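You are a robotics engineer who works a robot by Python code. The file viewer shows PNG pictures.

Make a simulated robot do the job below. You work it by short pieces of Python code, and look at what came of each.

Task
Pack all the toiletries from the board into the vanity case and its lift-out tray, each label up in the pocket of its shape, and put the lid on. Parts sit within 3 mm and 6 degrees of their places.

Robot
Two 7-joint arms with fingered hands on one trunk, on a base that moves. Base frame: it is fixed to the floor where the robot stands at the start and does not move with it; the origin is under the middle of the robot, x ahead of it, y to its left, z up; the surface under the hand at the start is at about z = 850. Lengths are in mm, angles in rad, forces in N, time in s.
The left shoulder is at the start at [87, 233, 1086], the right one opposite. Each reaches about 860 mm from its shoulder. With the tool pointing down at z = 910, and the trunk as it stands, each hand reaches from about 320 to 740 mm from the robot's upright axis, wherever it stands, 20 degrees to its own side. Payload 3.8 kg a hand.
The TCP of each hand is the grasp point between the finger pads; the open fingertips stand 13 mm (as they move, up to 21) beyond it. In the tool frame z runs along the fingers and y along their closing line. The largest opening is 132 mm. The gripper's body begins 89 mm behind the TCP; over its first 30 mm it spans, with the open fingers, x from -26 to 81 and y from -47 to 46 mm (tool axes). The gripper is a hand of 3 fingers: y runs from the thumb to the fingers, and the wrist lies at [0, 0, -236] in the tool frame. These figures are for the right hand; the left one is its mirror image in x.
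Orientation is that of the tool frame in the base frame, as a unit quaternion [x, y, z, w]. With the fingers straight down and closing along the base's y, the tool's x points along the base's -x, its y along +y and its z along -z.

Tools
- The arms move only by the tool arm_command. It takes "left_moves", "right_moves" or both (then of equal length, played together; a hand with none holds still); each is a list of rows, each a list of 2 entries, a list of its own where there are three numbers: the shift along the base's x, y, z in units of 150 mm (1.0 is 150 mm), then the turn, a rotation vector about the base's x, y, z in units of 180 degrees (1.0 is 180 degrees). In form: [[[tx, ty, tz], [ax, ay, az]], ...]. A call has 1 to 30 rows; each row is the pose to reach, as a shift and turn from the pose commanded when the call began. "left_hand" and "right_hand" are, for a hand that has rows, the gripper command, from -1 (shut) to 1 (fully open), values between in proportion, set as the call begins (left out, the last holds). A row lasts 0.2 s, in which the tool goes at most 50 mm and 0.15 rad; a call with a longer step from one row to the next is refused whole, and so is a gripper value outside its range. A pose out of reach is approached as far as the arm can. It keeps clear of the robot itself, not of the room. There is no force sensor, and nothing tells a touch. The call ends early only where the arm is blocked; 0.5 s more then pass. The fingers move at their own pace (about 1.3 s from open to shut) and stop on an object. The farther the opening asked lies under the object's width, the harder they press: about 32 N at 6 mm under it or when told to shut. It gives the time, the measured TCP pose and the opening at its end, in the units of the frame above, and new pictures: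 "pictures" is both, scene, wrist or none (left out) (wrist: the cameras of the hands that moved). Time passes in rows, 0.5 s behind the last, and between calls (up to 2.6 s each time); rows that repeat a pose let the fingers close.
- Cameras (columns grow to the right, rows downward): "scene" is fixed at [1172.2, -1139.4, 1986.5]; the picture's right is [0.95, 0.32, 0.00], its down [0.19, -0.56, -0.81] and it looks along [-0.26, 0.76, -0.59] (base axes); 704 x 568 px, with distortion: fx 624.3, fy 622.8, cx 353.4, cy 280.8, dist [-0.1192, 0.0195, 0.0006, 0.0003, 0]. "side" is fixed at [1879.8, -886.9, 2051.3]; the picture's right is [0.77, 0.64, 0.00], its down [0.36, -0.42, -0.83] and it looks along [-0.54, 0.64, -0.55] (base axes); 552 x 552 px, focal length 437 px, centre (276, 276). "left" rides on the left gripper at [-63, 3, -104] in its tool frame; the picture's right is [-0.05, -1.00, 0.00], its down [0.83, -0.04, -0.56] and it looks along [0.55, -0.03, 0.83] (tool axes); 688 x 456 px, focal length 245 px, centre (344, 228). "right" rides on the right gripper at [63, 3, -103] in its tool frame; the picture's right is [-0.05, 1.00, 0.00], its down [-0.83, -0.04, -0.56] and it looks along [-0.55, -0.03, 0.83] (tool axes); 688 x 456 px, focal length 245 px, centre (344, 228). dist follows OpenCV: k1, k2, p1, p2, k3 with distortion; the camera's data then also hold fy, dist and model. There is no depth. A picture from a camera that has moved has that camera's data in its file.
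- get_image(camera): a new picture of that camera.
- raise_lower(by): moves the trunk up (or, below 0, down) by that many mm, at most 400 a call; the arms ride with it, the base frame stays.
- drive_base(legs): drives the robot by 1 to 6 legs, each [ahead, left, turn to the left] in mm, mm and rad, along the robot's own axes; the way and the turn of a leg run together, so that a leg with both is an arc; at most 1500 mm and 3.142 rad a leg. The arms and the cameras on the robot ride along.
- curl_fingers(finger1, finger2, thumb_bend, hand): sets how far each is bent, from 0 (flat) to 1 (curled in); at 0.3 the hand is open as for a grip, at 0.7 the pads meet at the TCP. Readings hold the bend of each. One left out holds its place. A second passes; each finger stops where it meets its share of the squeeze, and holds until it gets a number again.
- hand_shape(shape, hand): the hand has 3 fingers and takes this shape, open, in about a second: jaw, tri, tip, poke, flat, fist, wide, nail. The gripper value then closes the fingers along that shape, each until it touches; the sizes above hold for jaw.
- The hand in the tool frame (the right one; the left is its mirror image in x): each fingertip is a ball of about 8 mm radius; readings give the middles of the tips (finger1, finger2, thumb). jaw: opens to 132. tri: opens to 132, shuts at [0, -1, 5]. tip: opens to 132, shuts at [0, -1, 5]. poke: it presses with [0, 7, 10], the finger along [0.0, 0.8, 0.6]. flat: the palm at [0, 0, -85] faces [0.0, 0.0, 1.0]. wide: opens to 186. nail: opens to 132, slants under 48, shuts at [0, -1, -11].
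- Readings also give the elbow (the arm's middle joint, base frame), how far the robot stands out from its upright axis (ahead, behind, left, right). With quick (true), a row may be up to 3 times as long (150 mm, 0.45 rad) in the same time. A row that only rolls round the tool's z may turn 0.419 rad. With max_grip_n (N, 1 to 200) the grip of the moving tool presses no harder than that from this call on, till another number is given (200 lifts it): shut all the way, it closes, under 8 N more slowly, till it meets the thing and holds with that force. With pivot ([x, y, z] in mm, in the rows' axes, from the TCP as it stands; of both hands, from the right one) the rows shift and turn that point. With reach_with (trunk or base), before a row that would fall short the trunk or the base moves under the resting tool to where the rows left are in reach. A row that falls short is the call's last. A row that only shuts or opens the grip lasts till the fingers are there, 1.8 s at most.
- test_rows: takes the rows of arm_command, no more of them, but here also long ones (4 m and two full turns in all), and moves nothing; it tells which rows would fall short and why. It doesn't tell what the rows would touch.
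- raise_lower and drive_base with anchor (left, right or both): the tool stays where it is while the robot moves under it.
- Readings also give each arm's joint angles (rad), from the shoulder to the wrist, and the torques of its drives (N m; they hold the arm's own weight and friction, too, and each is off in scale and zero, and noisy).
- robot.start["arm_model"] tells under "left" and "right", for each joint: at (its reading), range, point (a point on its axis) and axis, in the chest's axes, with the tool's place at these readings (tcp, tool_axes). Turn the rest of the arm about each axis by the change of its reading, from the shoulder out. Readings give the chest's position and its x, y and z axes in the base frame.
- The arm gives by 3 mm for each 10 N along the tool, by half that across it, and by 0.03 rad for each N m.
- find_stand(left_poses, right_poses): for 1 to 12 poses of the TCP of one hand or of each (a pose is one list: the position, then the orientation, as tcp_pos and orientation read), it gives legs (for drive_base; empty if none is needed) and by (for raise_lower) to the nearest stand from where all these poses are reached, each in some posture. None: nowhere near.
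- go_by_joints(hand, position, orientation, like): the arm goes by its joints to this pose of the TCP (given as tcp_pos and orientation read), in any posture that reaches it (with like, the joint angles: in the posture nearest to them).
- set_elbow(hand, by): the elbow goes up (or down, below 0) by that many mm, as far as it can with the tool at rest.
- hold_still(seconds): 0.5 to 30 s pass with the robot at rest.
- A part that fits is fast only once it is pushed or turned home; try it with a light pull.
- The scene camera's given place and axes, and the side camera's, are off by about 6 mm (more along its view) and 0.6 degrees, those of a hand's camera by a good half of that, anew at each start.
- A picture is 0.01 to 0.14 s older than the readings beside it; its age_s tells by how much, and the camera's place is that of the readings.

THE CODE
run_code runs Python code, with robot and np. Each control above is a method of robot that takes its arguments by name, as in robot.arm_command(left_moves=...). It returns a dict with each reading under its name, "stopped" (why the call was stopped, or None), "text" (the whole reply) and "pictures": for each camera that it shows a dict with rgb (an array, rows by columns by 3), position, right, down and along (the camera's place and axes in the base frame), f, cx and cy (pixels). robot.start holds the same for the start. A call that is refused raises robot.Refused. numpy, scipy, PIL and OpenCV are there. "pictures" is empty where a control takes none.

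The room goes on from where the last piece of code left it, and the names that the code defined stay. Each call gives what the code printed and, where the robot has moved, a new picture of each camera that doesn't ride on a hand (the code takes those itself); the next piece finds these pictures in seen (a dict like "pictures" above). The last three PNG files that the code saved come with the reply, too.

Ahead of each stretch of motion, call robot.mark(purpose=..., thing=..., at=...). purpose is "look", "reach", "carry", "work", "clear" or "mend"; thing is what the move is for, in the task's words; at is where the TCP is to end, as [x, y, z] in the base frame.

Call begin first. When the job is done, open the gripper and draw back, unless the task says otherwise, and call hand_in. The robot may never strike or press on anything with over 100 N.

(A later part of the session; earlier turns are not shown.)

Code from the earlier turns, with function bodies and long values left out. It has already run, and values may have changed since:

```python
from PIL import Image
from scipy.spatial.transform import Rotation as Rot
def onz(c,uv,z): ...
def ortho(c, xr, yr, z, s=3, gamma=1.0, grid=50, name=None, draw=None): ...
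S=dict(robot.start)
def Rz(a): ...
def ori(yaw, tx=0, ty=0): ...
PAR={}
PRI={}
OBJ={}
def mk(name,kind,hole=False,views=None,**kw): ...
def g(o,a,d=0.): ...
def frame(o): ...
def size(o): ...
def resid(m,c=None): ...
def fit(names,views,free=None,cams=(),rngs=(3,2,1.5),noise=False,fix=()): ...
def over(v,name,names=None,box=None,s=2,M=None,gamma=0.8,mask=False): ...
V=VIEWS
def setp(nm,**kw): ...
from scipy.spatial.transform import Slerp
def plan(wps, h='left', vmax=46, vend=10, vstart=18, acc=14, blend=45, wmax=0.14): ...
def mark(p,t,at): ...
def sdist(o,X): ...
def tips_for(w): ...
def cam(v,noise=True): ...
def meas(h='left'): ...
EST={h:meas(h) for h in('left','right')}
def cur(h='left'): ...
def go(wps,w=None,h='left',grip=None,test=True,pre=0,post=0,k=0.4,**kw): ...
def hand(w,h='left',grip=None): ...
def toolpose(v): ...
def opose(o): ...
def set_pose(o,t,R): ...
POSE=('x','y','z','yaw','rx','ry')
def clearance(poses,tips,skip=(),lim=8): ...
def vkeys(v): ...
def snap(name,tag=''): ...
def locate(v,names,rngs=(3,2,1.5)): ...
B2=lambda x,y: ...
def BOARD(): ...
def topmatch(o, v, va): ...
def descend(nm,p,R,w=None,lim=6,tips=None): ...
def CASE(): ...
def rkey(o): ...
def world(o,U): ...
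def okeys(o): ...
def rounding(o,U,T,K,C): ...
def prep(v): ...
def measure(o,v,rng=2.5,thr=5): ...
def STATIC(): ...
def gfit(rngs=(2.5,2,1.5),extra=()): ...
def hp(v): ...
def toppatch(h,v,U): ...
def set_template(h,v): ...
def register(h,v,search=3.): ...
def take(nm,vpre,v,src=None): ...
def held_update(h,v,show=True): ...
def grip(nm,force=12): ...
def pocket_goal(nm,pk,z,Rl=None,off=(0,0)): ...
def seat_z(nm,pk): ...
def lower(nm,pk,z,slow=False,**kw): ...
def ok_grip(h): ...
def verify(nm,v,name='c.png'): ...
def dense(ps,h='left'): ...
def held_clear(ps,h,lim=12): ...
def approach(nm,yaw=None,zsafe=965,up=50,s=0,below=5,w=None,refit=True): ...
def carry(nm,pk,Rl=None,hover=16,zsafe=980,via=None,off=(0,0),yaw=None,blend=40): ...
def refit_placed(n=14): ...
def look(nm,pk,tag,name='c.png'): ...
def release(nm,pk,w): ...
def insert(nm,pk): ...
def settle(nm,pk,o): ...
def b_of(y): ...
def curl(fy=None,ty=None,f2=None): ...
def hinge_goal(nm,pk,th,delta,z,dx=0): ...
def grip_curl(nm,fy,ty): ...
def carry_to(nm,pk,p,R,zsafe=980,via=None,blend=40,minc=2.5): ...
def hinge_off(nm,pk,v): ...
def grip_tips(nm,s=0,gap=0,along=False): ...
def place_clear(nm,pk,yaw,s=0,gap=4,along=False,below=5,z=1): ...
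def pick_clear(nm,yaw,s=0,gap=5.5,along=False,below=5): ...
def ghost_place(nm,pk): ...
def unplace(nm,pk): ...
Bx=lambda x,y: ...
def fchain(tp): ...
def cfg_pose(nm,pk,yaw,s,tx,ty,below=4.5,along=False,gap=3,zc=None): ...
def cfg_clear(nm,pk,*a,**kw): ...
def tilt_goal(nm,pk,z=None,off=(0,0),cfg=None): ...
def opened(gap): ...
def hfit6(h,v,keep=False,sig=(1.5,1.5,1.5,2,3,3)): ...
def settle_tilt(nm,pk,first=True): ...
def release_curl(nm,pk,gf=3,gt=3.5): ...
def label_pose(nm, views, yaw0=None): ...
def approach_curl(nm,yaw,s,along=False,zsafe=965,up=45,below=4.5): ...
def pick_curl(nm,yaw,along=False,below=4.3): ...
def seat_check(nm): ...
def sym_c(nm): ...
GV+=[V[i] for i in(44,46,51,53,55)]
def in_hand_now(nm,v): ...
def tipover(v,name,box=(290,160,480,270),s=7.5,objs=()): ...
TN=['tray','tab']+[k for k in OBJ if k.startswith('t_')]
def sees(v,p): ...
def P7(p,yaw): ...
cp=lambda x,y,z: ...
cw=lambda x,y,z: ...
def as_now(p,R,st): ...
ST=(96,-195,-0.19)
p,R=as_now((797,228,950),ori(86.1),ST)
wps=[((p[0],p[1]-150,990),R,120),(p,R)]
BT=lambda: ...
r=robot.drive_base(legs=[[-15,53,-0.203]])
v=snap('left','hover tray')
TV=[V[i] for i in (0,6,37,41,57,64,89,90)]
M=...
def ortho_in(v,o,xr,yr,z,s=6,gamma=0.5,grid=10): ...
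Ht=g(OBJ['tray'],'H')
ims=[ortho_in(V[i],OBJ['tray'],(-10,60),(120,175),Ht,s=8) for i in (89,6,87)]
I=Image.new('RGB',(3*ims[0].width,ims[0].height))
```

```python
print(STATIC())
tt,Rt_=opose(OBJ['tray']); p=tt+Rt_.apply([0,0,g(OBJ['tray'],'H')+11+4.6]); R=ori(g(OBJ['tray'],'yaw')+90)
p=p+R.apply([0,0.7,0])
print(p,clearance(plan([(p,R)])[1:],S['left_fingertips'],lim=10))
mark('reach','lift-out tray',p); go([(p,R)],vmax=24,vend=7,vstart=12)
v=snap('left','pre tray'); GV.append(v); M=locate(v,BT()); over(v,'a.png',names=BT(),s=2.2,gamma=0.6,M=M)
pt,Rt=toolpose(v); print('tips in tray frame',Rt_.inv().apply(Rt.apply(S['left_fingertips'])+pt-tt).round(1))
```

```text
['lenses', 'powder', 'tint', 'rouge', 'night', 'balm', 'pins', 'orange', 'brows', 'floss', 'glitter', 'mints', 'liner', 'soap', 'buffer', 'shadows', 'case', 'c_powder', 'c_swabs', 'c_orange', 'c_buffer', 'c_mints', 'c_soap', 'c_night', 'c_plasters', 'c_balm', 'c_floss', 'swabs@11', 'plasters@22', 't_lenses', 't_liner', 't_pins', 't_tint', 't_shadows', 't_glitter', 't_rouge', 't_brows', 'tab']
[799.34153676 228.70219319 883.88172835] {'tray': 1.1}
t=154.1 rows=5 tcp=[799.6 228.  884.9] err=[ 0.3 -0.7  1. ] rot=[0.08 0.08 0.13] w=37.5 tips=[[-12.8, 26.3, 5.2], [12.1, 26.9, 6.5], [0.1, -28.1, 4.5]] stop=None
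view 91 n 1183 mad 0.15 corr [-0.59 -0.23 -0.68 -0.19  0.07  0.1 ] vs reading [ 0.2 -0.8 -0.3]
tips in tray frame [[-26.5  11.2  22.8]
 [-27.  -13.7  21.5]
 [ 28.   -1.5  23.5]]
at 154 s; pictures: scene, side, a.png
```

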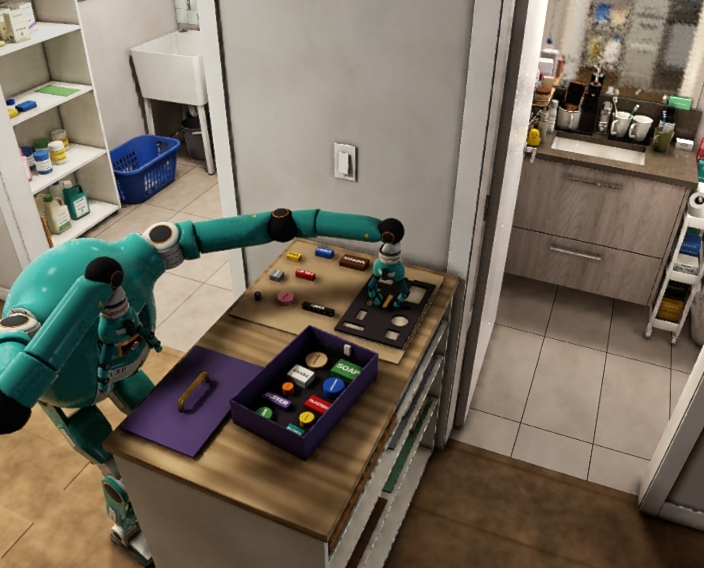

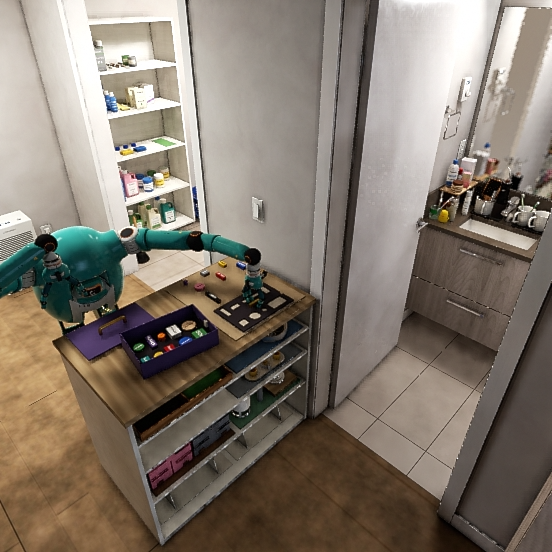

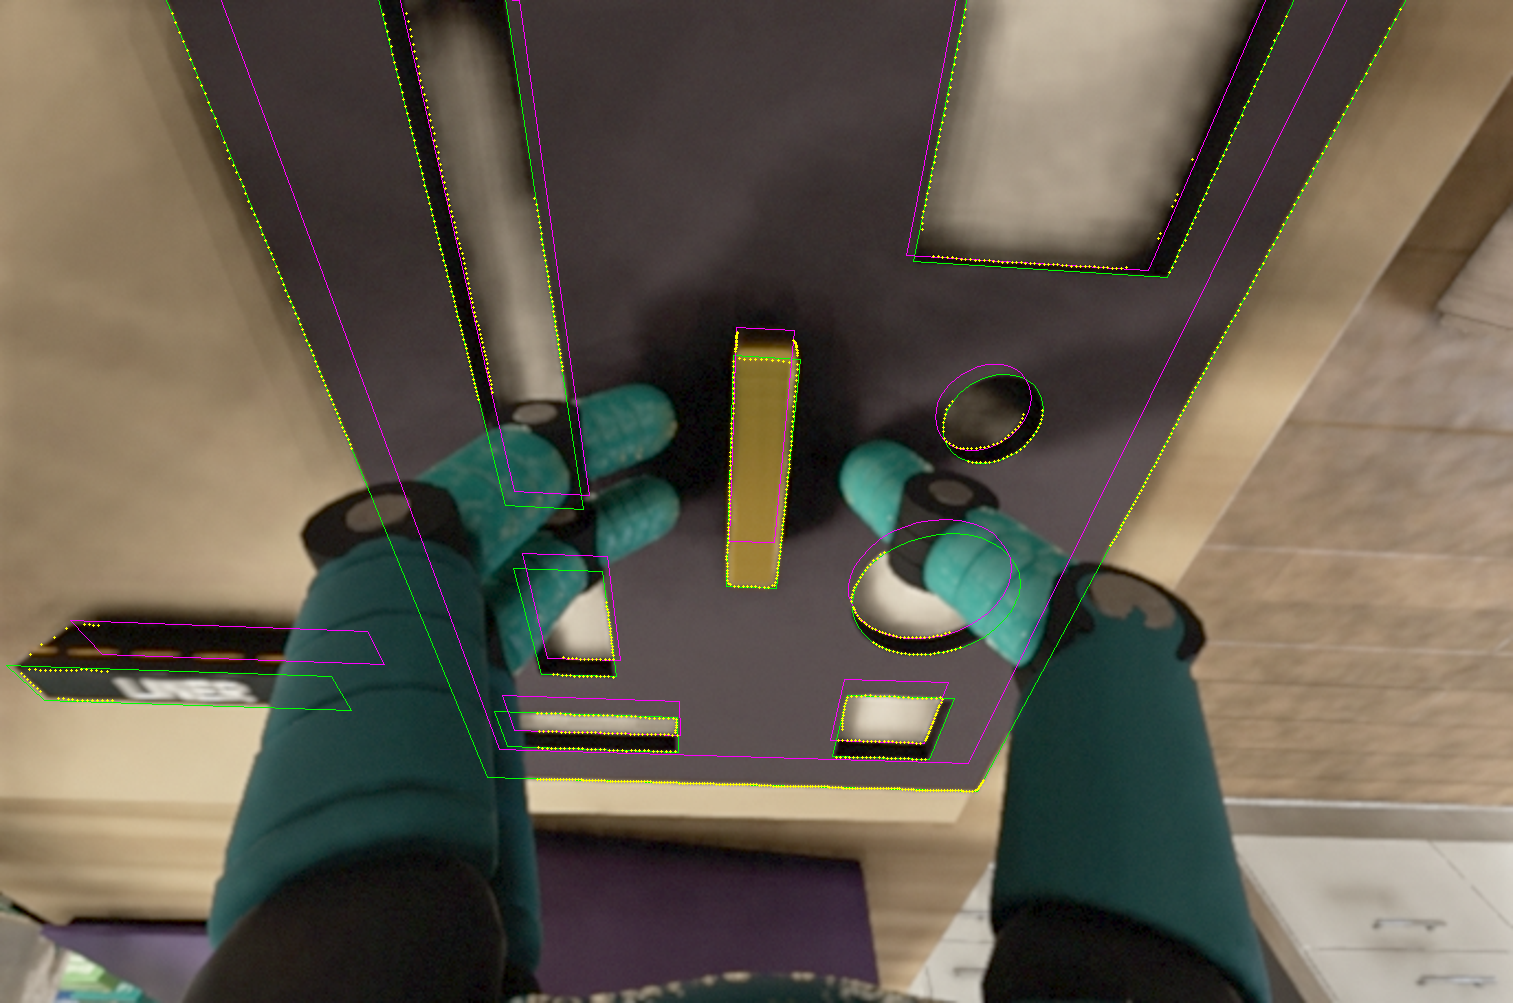

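```python
TV.append(V[91])
M,sd=fit(TN+BOARD(),TV,free=[k for nm in TN for k in OBJ[nm]['k'].values() if k!='zb']+[k for i in(89,90,91) for k in vkeys(V[i])[6:]],rngs=(1.5,1.5))
for nm in TN: print(nm,{a:round(float(g(OBJ[nm],a)),1) for a in OBJ[nm]['k']})
EST['left']=toolpose(V[91])
mark('reach','lift-out tray',cur()[0]); hand(0,grip=30)
vg=snap('left','grip tray'); over(vg,'a.png',names=TN,s=2.2,gamma=0.6)
ld=mk('lid','box',x=453,y=-266,z=853,yaw=-4,L=209.8,W=319.7,H=4)
LV=[v for v in V if sees(v,(500,-266,856)) and v['id']<92]; print([v['id'] for v in LV])
ims=[over(V[i],None,names=['lid'],s=1.15,gamma=0.7) for i in (4,5,86,88,82,53)]
I=Image.new('RGB',(2*ims[0].width,3*ims[0].height))
for k,im in enumerate(ims): I.paste(im,((k%2)*im.width,(k//2)*im.height))
I.save('b.png')
```

```text
tray {'x': 800.1, 'y': 228.8, 'z': 856.6, 'yaw': -4.0, 'L': 197.5, 'W': 307.7, 'H': 11.7}
tab {'x': 0.0, 'y': -0.7, 'z': 11.7, 'L': 12.2, 'W': 57.4, 'H': 17.9}
t_lenses {'x': -55.3, 'y': 116.3, 'z': 4.7, 'L': 59.5, 'H': 6.8, 'W': 30.8}
t_liner {'x': -54.9, 'y': 29.0, 'z': 4.7, 'L': 20.3, 'H': 6.8, 'W': 100.2}
t_pins {'x': -54.6, 'y': -66.1, 'z': 4.7, 'L': 25.0, 'H': 6.8, 'W': 46.4}
t_tint {'x': -54.7, 'y': -121.6, 'z': 4.7, 'L': 64.2, 'H': 6.8, 'W': 21.7}
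t_shadows {'x': 55.0, 'y': 87.6, 'z': 4.7, 'L': 52.3, 'H': 6.8, 'W': 88.6}
t_glitter {'x': 55.1, 'y': 9.8, 'z': 4.7, 'L': 23.0, 'H': 6.8, 'W': 23.0}
t_rouge {'x': 55.2, 'y': -48.3, 'z': 4.7, 'L': 49.1, 'H': 6.8, 'W': 49.1}
t_brows {'x': 55.0, 'y': -113.6, 'z': 4.7, 'L': 37.3, 'H': 6.8, 'W': 37.5}
t=155.8 tcp=[799.3, 228.0, 884.9] w=9.0 tips=[[-12.0, 12.9, 4.3], [12.1, 11.2, 4.5], [0.1, -12.5, 4.1]] bend=[0.68, 0.68, 0.67] stop=None
[0, 1, 2, 3, 4, 5, 6, 7, 9, 10, 13, 16, 17, 18, 19, 20, 23, 24, 25, 26, 30, 31, 32, 33, 37, 38, 39, 40, 41, 42, 43, 44, 45, 46, 47, 48, 49, 50, 51, 52, 53, 54, 55, 56, 57, 58, 59, 64, 65, 66, 67, 68, 69, 70, 71, 72, 73, 78, 79, 80, 81, 82, 83, 86, 87, 88, 89, 90, 91]
at 156 s; pictures: scene, side, a.png, b.png
```

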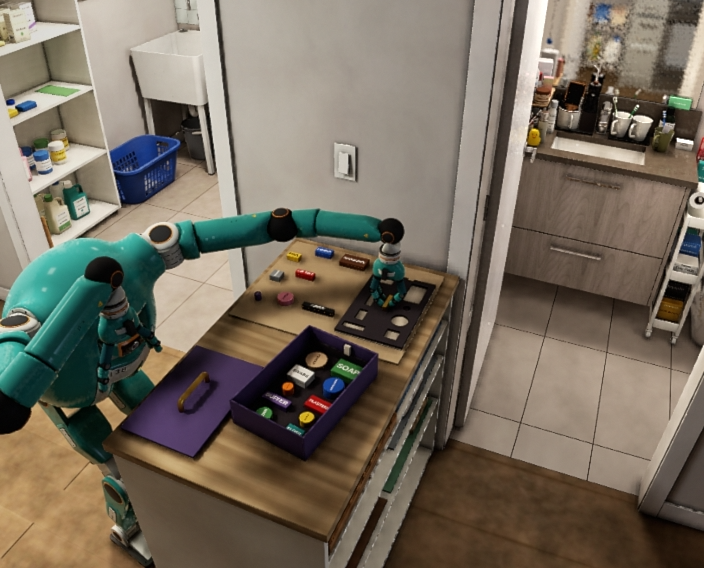

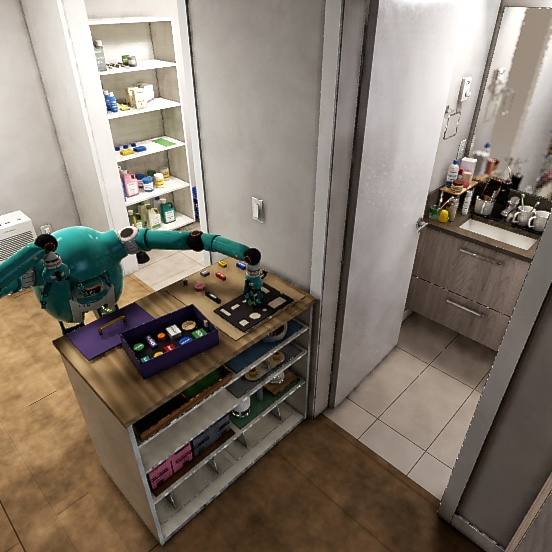

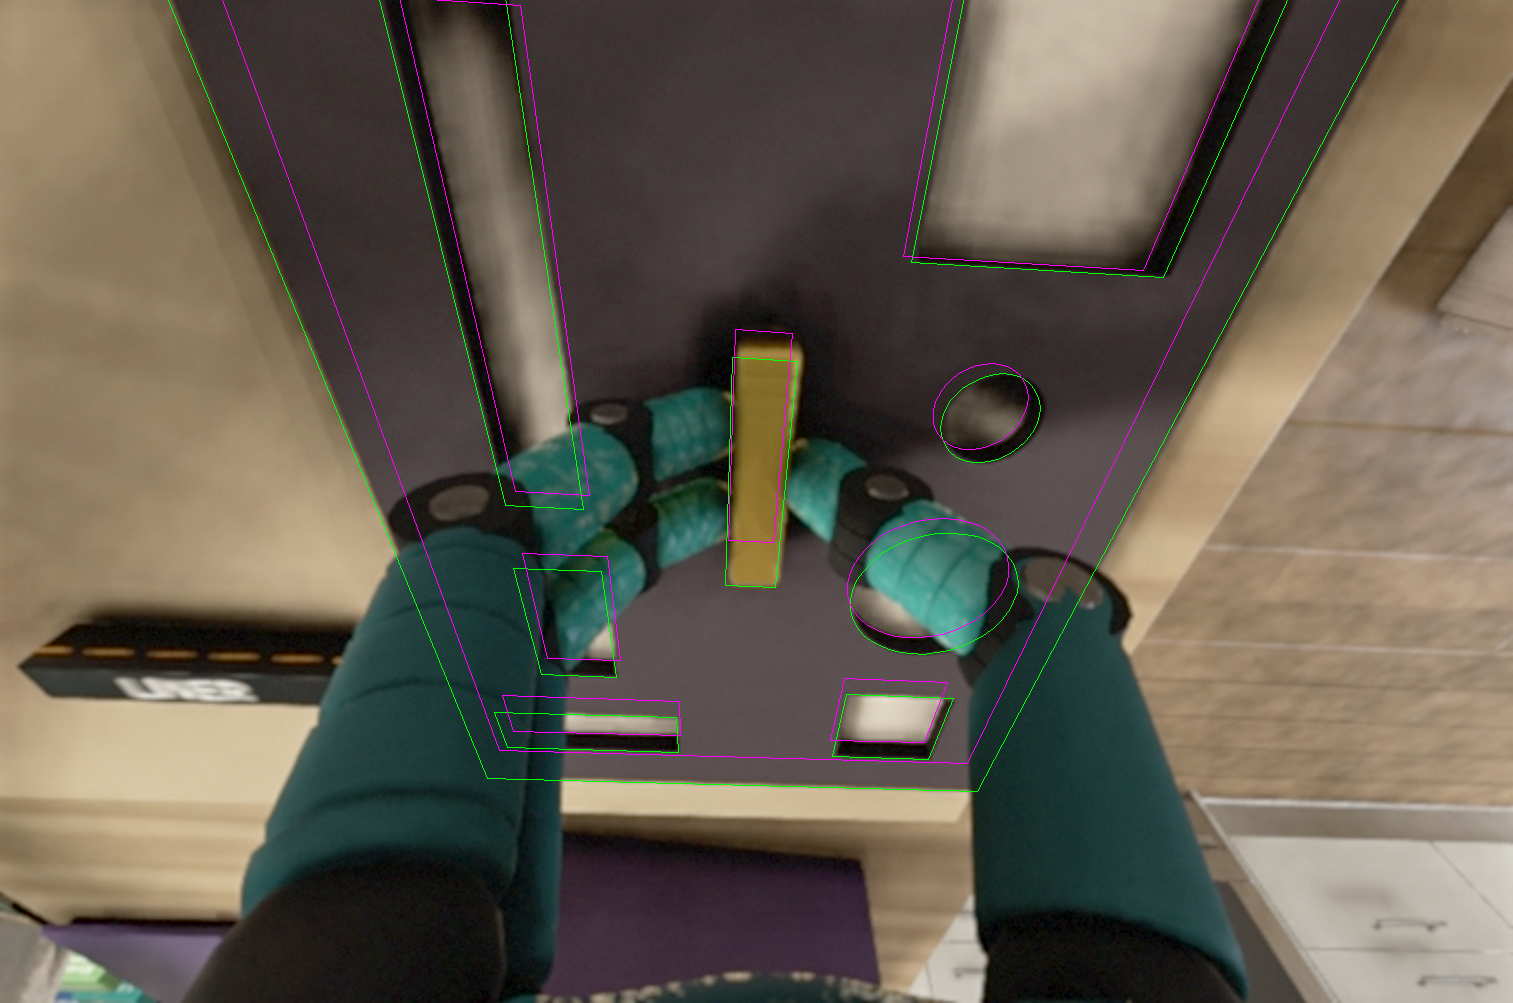

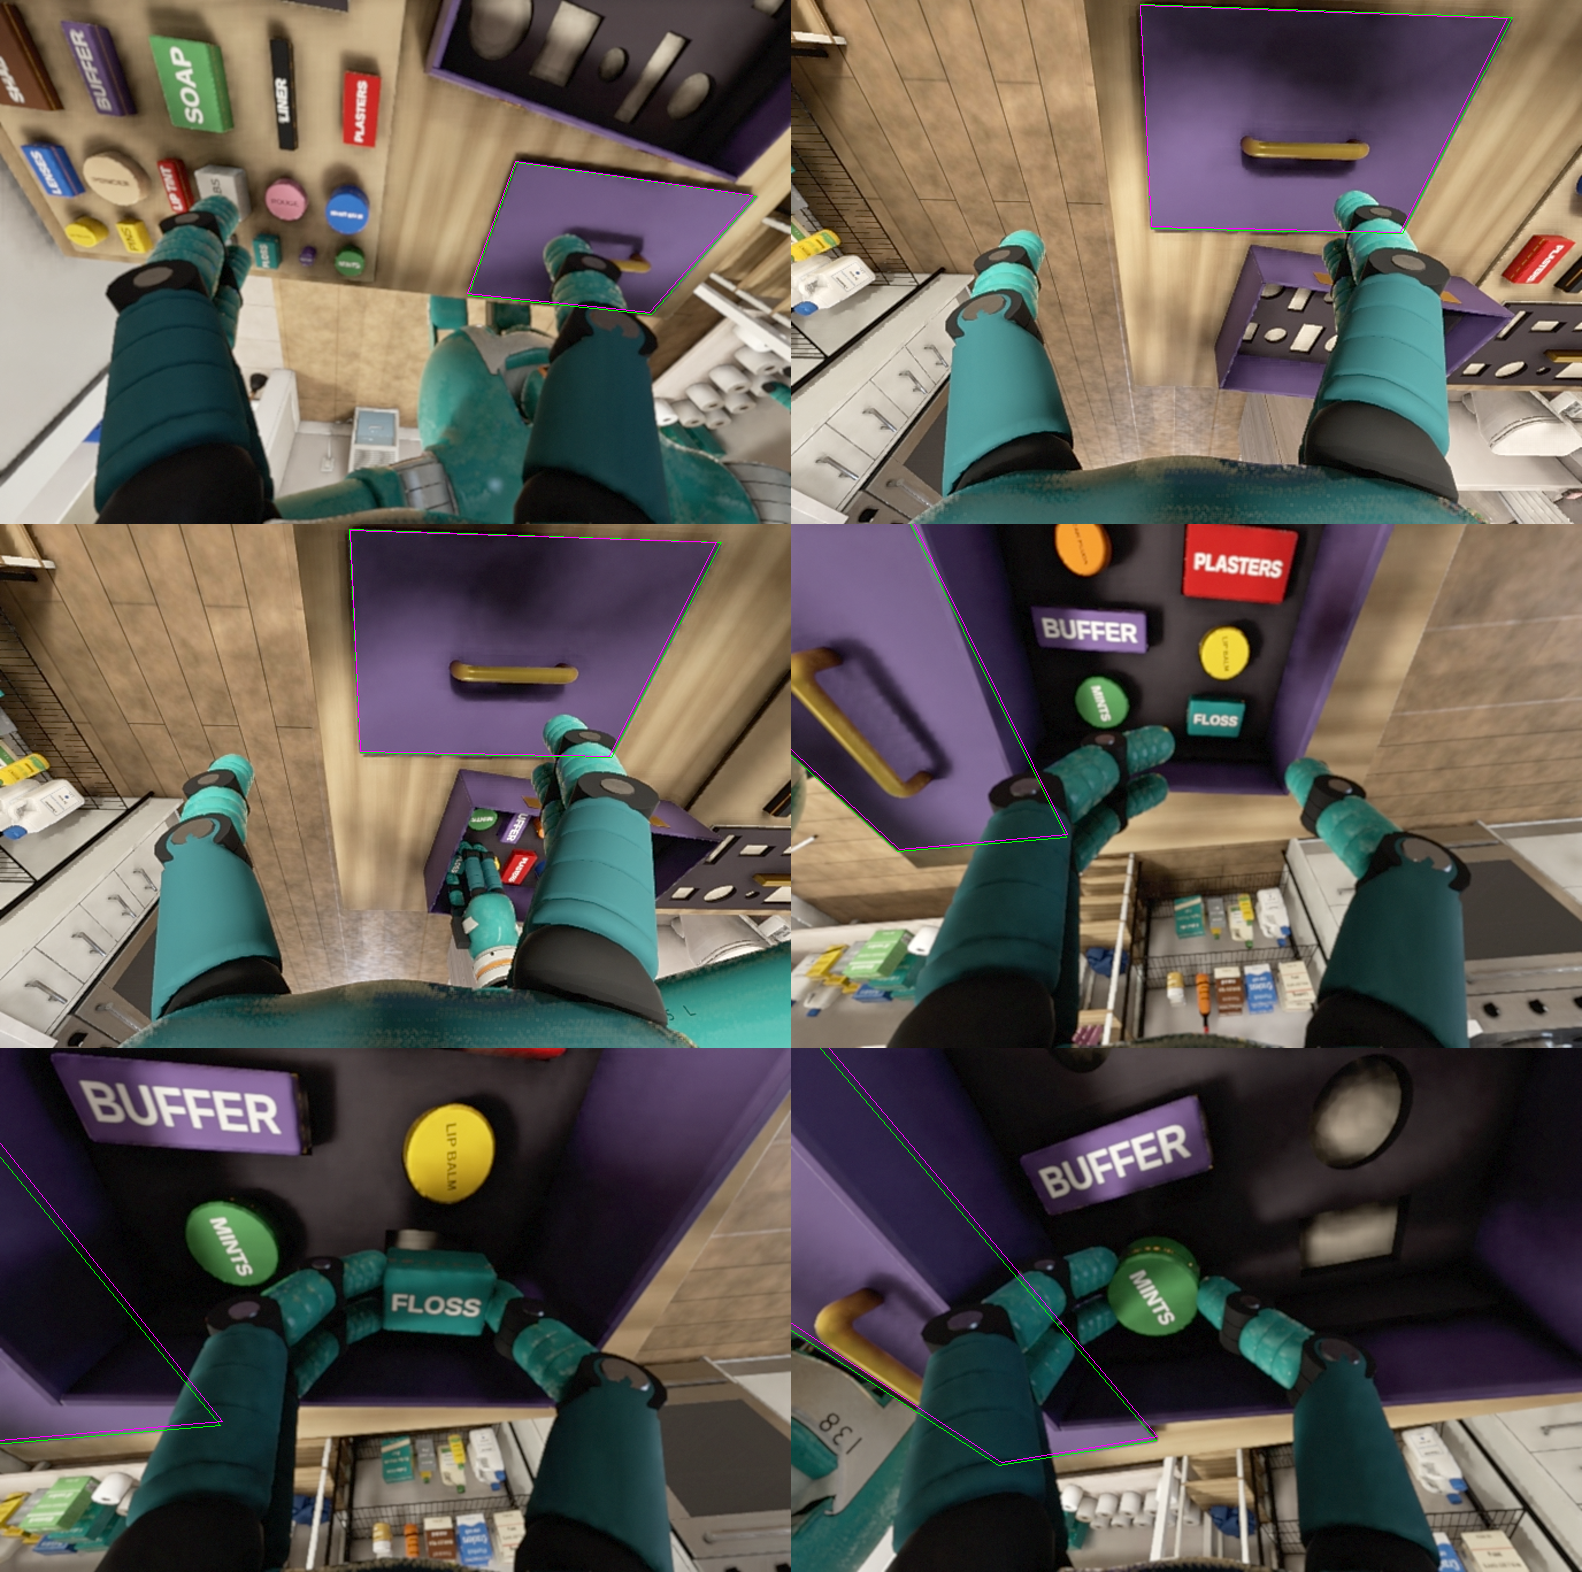

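```python
cs=cam(V[87]); 
for uv in [(103,443),(329,542),(461,275),(298,238)]: print(onz(cs,np.array(uv,float),850).round(0))
c1,c2,c3,c4=[onz(cs,np.array(uv,float),850) for uv in [(103,443),(329,542),(461,275),(298,238)]]
ctr=(c1+c2+c3+c4)/4
tb=mk('table','box',x=ctr[0],y=ctr[1],z=828,yaw=-3.9,L=np.linalg.norm(c2-c1),W=np.linalg.norm(c3-c2),H=22); tb['ghost']=True; tb['nobot']=True
tb['filt']=lambda U,K,v:(K==0)&(U[:,2]>0.99)&(U[:,1]<0.9)&np.full(len(U),v['name']!='scene')
OBJ['lid']['nobot']=True; OBJ['lid']['filt']=lambda U,K,v:(K==0)&(U[:,2]>0.99)
LV=[V[i] for i in (0,2,3,4,5,6,16,20,23,30,50,53,57,78,82,86,87,88,89,90,91)]
M,sd=fit(['lid','table'],LV,free=[OBJ['lid']['k'][a] for a in('x','y','z','yaw','L','W')]+[tb['k'][a] for a in('x','y','yaw','L')],rngs=(5,3,2,1.5))
for nm in('lid','table'): print(nm,{a:round(float(g(OBJ[nm],a)),1) for a in OBJ[nm]['k']},{m['v']['id']:(len(m['U']),float(np.median(resid(m)).round(1))) for m in M if m['o'] is OBJ[nm]})
ims=[over(V[i],None,names=['lid','table'],s=1.15,gamma=0.7,M=M) for i in (4,23,86,88,82,90)]
I=Image.new('RGB',(2*ims[0].width,3*ims[0].height))
for k,im in enumerate(ims): I.paste(im,((k%2)*im.width,(k//2)*im.height))
I.save('b.png')
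```

```text
[ 320. -466.  850.]
[ 904. -519.  850.]
[969. 478. 850.]
[398. 509. 850.]
lid {'x': 454.3, 'y': -266.3, 'z': 854.4, 'yaw': -4.2, 'L': 211.3, 'W': 320.8, 'H': 4.0} {0: (101, -0.5), 2: (73, -0.2), 3: (196, -0.1), 4: (88, -0.1), 5: (379, -0.0), 6: (49, -0.1), 16: (202, -0.3), 20: (56, -0.2), 23: (28, 0.6), 30: (82, 0.1), 50: (95, 0.4), 53: (95, 0.1), 57: (75, 0.0), 78: (17, 0.4), 82: (55, 0.4), 86: (371, -0.1), 87: (49, -0.1), 88: (77, 1.3)}
table {'x': 645.2, 'y': -0.4, 'z': 828.0, 'yaw': -4.1, 'L': 582.3, 'W': 999.0, 'H': 22.0} {2: (329, -0.3), 3: (73, 0.4), 4: (242, 0.5), 5: (175, 0.5), 16: (99, 1.3), 20: (147, 1.2), 23: (7, 1.0), 30: (97, -0.1), 50: (290, 1.0), 53: (234, -0.2), 57: (171, -0.3), 78: (85, -1.0), 86: (161, 0.1), 88: (157, -0.0), 89: (48, -0.1), 90: (30, 0.9), 91: (5, -0.1)}
at 156 s; pictures: b.png
```

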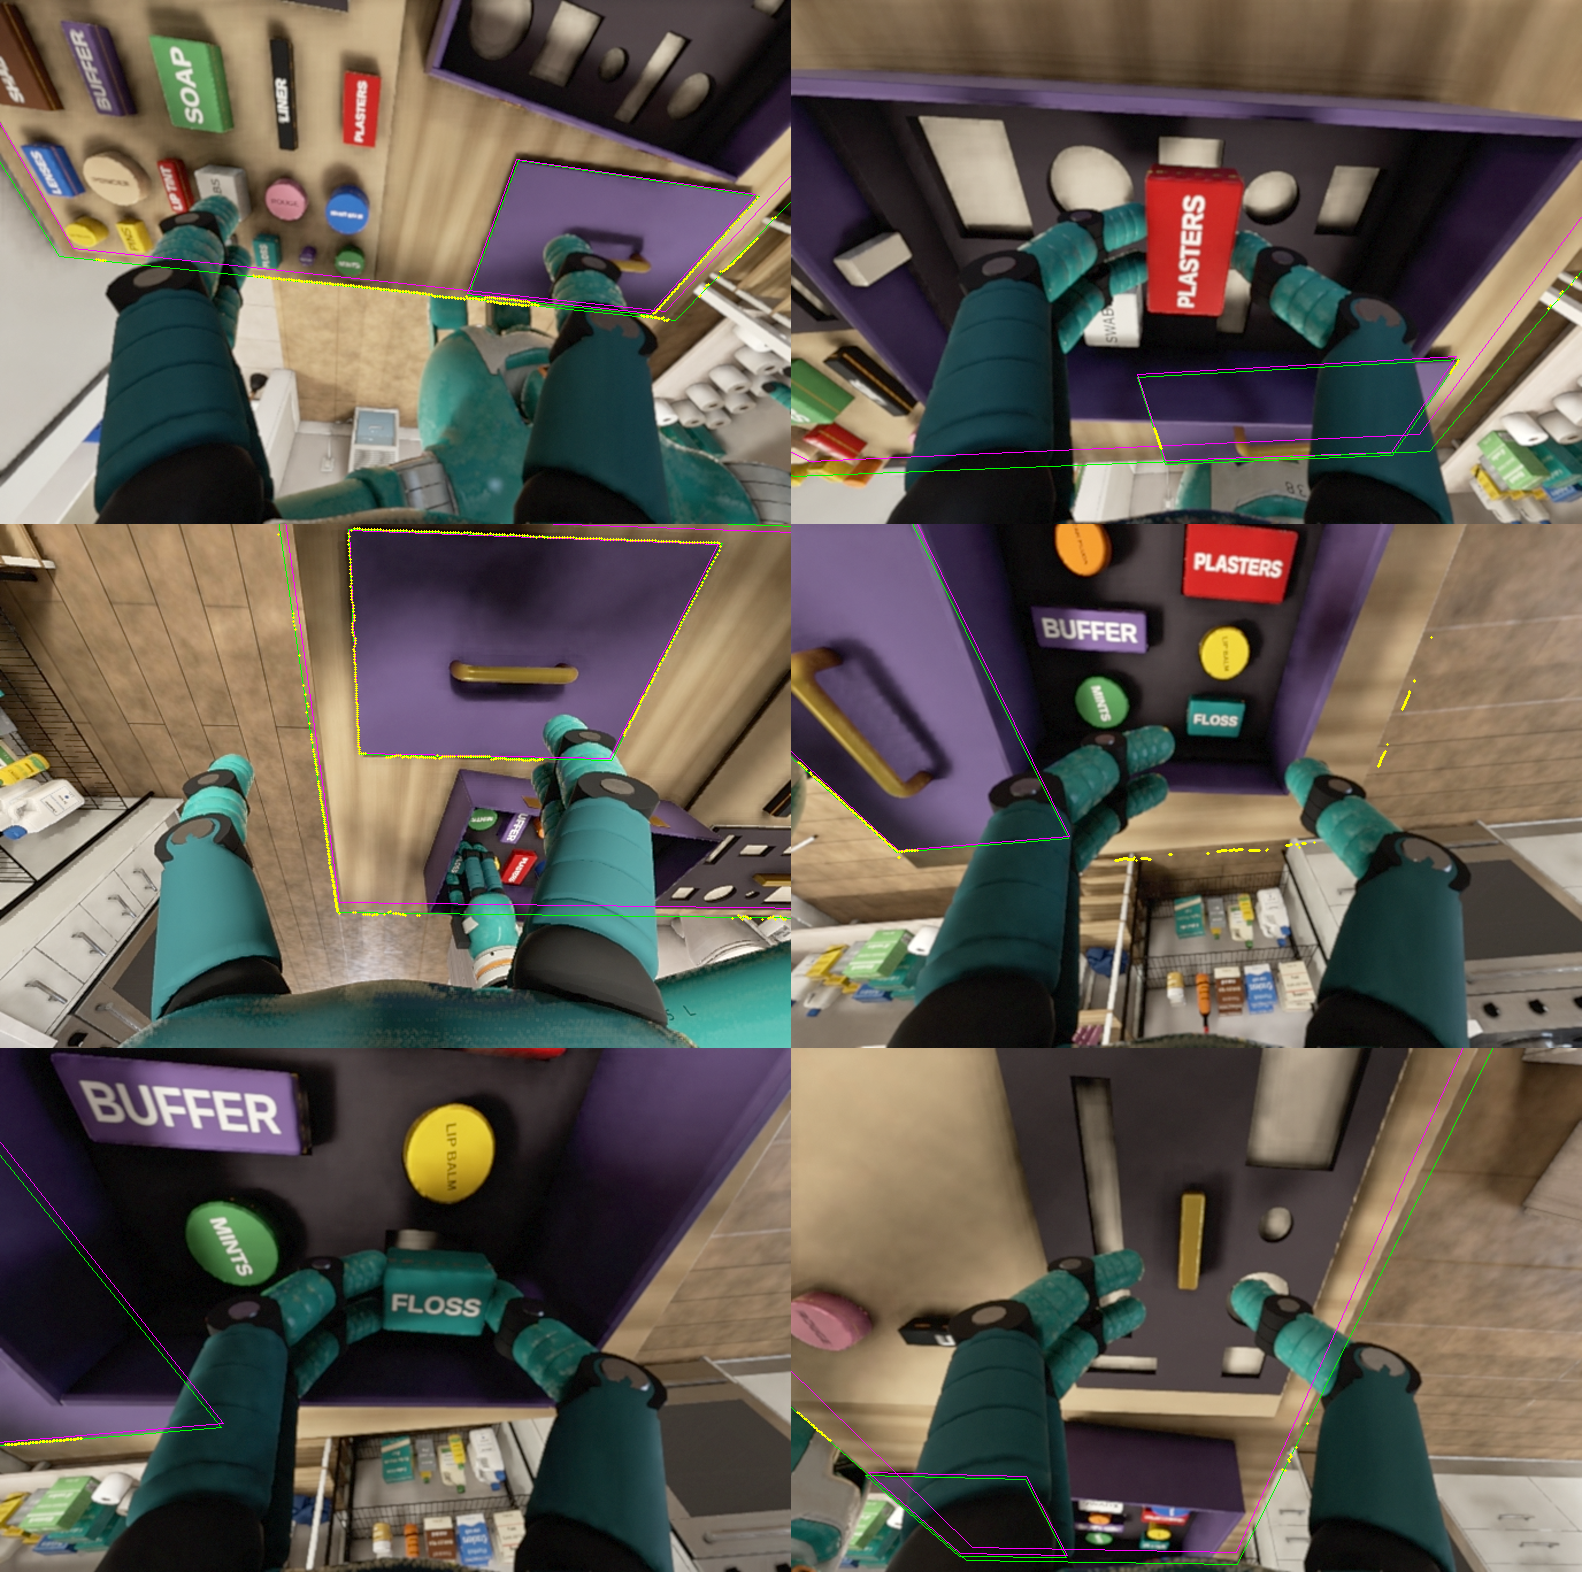

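```python
del OBJ['table']
tr=OBJ['tray']; PAR['tray.z']=PAR['zb']; tr['k']['z']='tray.z'
for a in('rx','ry'): PAR['tray.'+a]=0.; tr['k'][a]='tray.'+a
for a in POSE: PRI.pop('tray.'+a,None)
print({k:v for k,v in OBJ['case'].items() if k not in('k',)})
for k in TN: OBJ[k]['t0']=vg['id']
tr['ignore']=[k for k in OBJ if k.startswith('w')]
def in_tool(o,v):
    pt,Rt=toolpose(v); t,R=opose(o); return Rt.inv().apply(t-pt),Rt.inv()*R
def put_tool(o,HT,pose):
    pt,Rt=pose; set_pose(o,Rt.apply(HT[0])+pt,Rt*HT[1])
def track(root,names,v,HT,rngs=(4,2.5,1.5)):
    o=OBJ[root]; put_tool(o,HT,toolpose(v))
    M,sd=fit(names,[v],free=[o['k'][a] for a in POSE],rngs=rngs); H2=in_tool(o,v); r=np.concatenate([resid(m) for m in M])
    print('in grip: shift',HT[1].inv().apply(H2[0]-HT[0]).round(2),'turn',np.degrees((HT[1].inv()*H2[1]).as_rotvec()).round(2),'n',len(r),'mad',np.median(np.abs(r)).round(2)); return H2,M
HT=in_tool(tr,V[91]); HT,M=track('tray',TN,vg,HT)
p0,R0=cur(); wps=[(p0+[0,0,32],R0,20),((778,205,975),R0)]
mark('carry','lift-out tray',wps[-1][0]); go(wps,vstart=8,vmax=26,vend=14,acc=10)
v=snap('left','lift tray'); HT,M=track('tray',TN,v,HT,rngs=(6,4,2.5,1.5)); over(v,'a.png',names=TN,s=2.2,gamma=0.6,M=M)
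print(np.round([g(tr,a) for a in POSE],2))
```

```text
{'name': 'case', 'kind': 'box', 'hole': False, 't0': -1, 't1': 1000000000.0, 'ghost': True, 'ignore': ['w0', 'w1', 'w2', 'w3', 'wl0', 'wl1', 'wkey']}
in grip: shift [ 0.66  0.1  -0.2 ] turn [-0.05  0.    0.01] n 948 mad 0.12
t=157.5 rows=6 tcp=[776.7 207.1 974.1] err=[-1.3  2.1 -0.9] rot=[0.15 0.03 0.02] w=8.1 tips=[[-12.0, 12.9, 4.3], [12.1, 11.2, 4.5], [0.1, -10.7, 3.3]] stop=None
in grip: shift [-0.52  0.1   0.46] turn [ 0.31 -1.31  0.11] n 980 mad 0.17
[776.71 207.62 946.92  -3.83   0.3   -1.37]
at 157 s; pictures: scene, side, a.png
```

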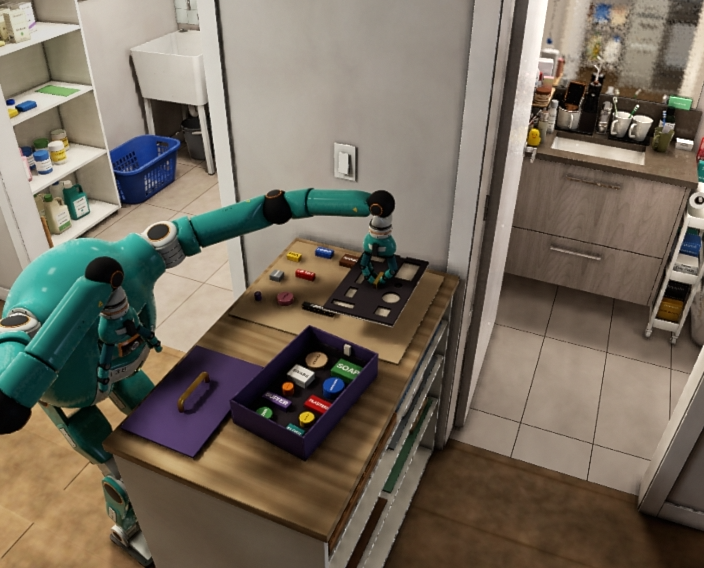

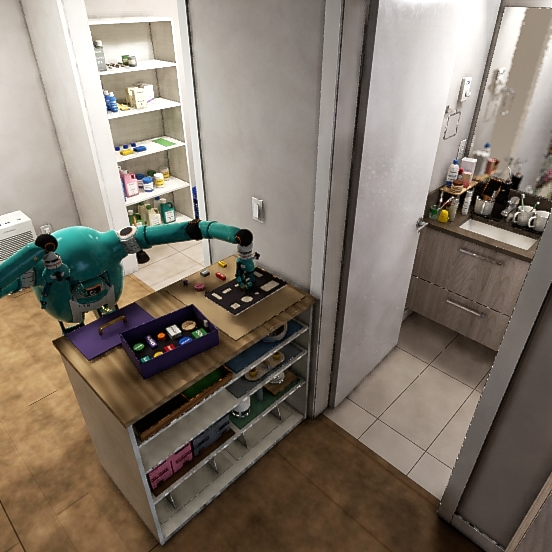

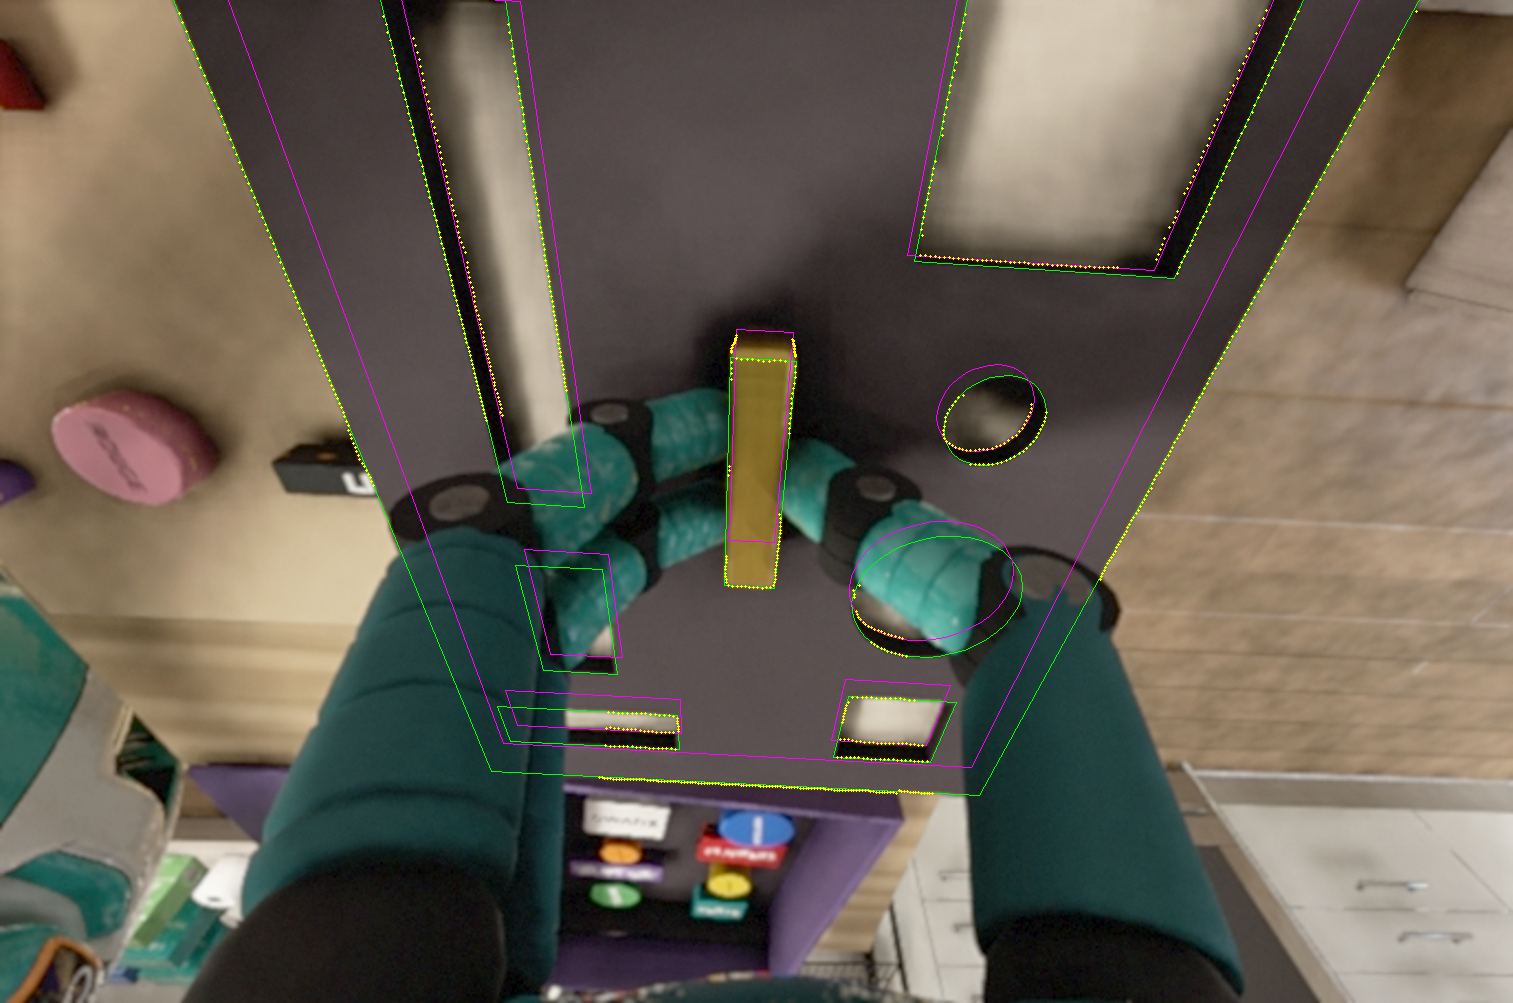

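```python
CS=OBJ['case']; HC=g(CS,'H')
rim=mk('rim','box',hole=True,x=0,y=0,z=HC-20,L=g(CS,'L')-10,W=g(CS,'W')-10,H=20); rim['parent']='case'; rim['ignore']=CS['ignore']
rim['filt']=lambda U,K,v:U[:,2]>0.99
CORN=np.array([[1,-1],[-1,-1],[1,1],[-1,1.]])
def plate_goal(o,HT,x,y,zA,tx,ty,yaw=0):
    tc,Rc=opose(CS); T=Rot.from_rotvec(np.radians([tx,ty,0]))*Rz(yaw); s=size(o)
    zc=T.apply(np.c_[CORN*s[:2],np.zeros(4)])[:,2]; mid=T.apply([0,0,s[2]/2])
    t=tc+Rc.apply([x-mid[0],y-mid[1],HC+zA-zc.min()]); R=Rc*T*HT[1].inv()
    return t-R.apply(HT[0]),R
def plate_state(o):
    tc,Rc=opose(CS); X=Rc.inv().apply(world(o,np.c_[CORN,np.zeros(4)])-tc); m=Rc.inv().apply(world(o,[0,0,0.5])-tc)
    rv=np.degrees((Rc.inv()*opose(o)[1]).as_rotvec())
    print('centre',m[:2].round(2),'tilt/yaw',rv.round(2),'corners over rim',(X[:,2]-HC).round(1)); return m,rv,X
def plate_clear(o,HT,ps,lim=15,skip=()):
    u=np.linspace(-1,1,41); ring=np.vstack([np.c_[u,0*u+a] for a in(-1,1)]+[np.c_[0*u+a,u] for a in(-1,1)]+[np.c_[u,0*u+a] for a in(-.5,0,.5)])
    L=np.vstack([np.c_[ring,np.full(len(ring),z)] for z in(0,1)])*size(o); L=HT[1].apply(L)+HT[0]; res={}
    for p,R in ps:
        X=R.apply(L)+p
        for q in OBJ.values():
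            if q['hole'] or q.get('ghost') or q['t1']<1e8 or q['name'].startswith('h_') or q is o or q.get('parent')==o['name'] or q['name'] in skip: continue
            res[q['name']]=min(res.get(q['name'],1e9),sdist(q,X).min())
    return {k:round(float(d),1) for k,d in res.items() if d<lim}
p,R=plate_goal(tr,HT,-20,28,14,4,5); print(p)
p0,R0=cur(); wps=[((p[0]+25,p[1]+130,p[2]+8),Slerp([0,1],Rot.concatenate([R0,R]))(0.6),80),(p,R)]
print(plate_clear(tr,HT,dense(plan(wps))))
mark('carry','lift-out tray',p); go(wps,vstart=12,vmax=36,vend=8,acc=9)
v=snap('left','over tray'); HT,M=track('tray',TN,v,HT,rngs=(6,4,2.5,1.5)); plate_state(tr)
over(v,'a.png',names=TN+['case','rim','lid'],s=2.2,gamma=0.6,M=M)
vr=snap('right','over tray'); over(vr,'b.png',names=['tray','case','lid'],s=2.2,gamma=0.6)
```

```text
[ 705.36548899 -143.07245942  989.09115356]
{}
t=160.7 rows=14 tcp=[ 705.6 -141.7  989.1] err=[0.2 1.4 0. ] rot=[-0.29 -0.03  0.04] w=8.1 tips=[[-12.0, 12.9, 4.3], [12.1, 11.2, 4.5], [0.1, -10.7, 3.3]] stop=None
in grip: shift [ 0.25 -0.12 -0.07] turn [ 0.03 -0.27 -0.04] n 943 mad 0.12
centre [-19.33  27.09] tilt/yaw [ 3.79  4.63 -0.  ] corners over rim [15.8 31.8 36.1 52.1]
at 161 s; pictures: scene, side, a.png, b.png
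```

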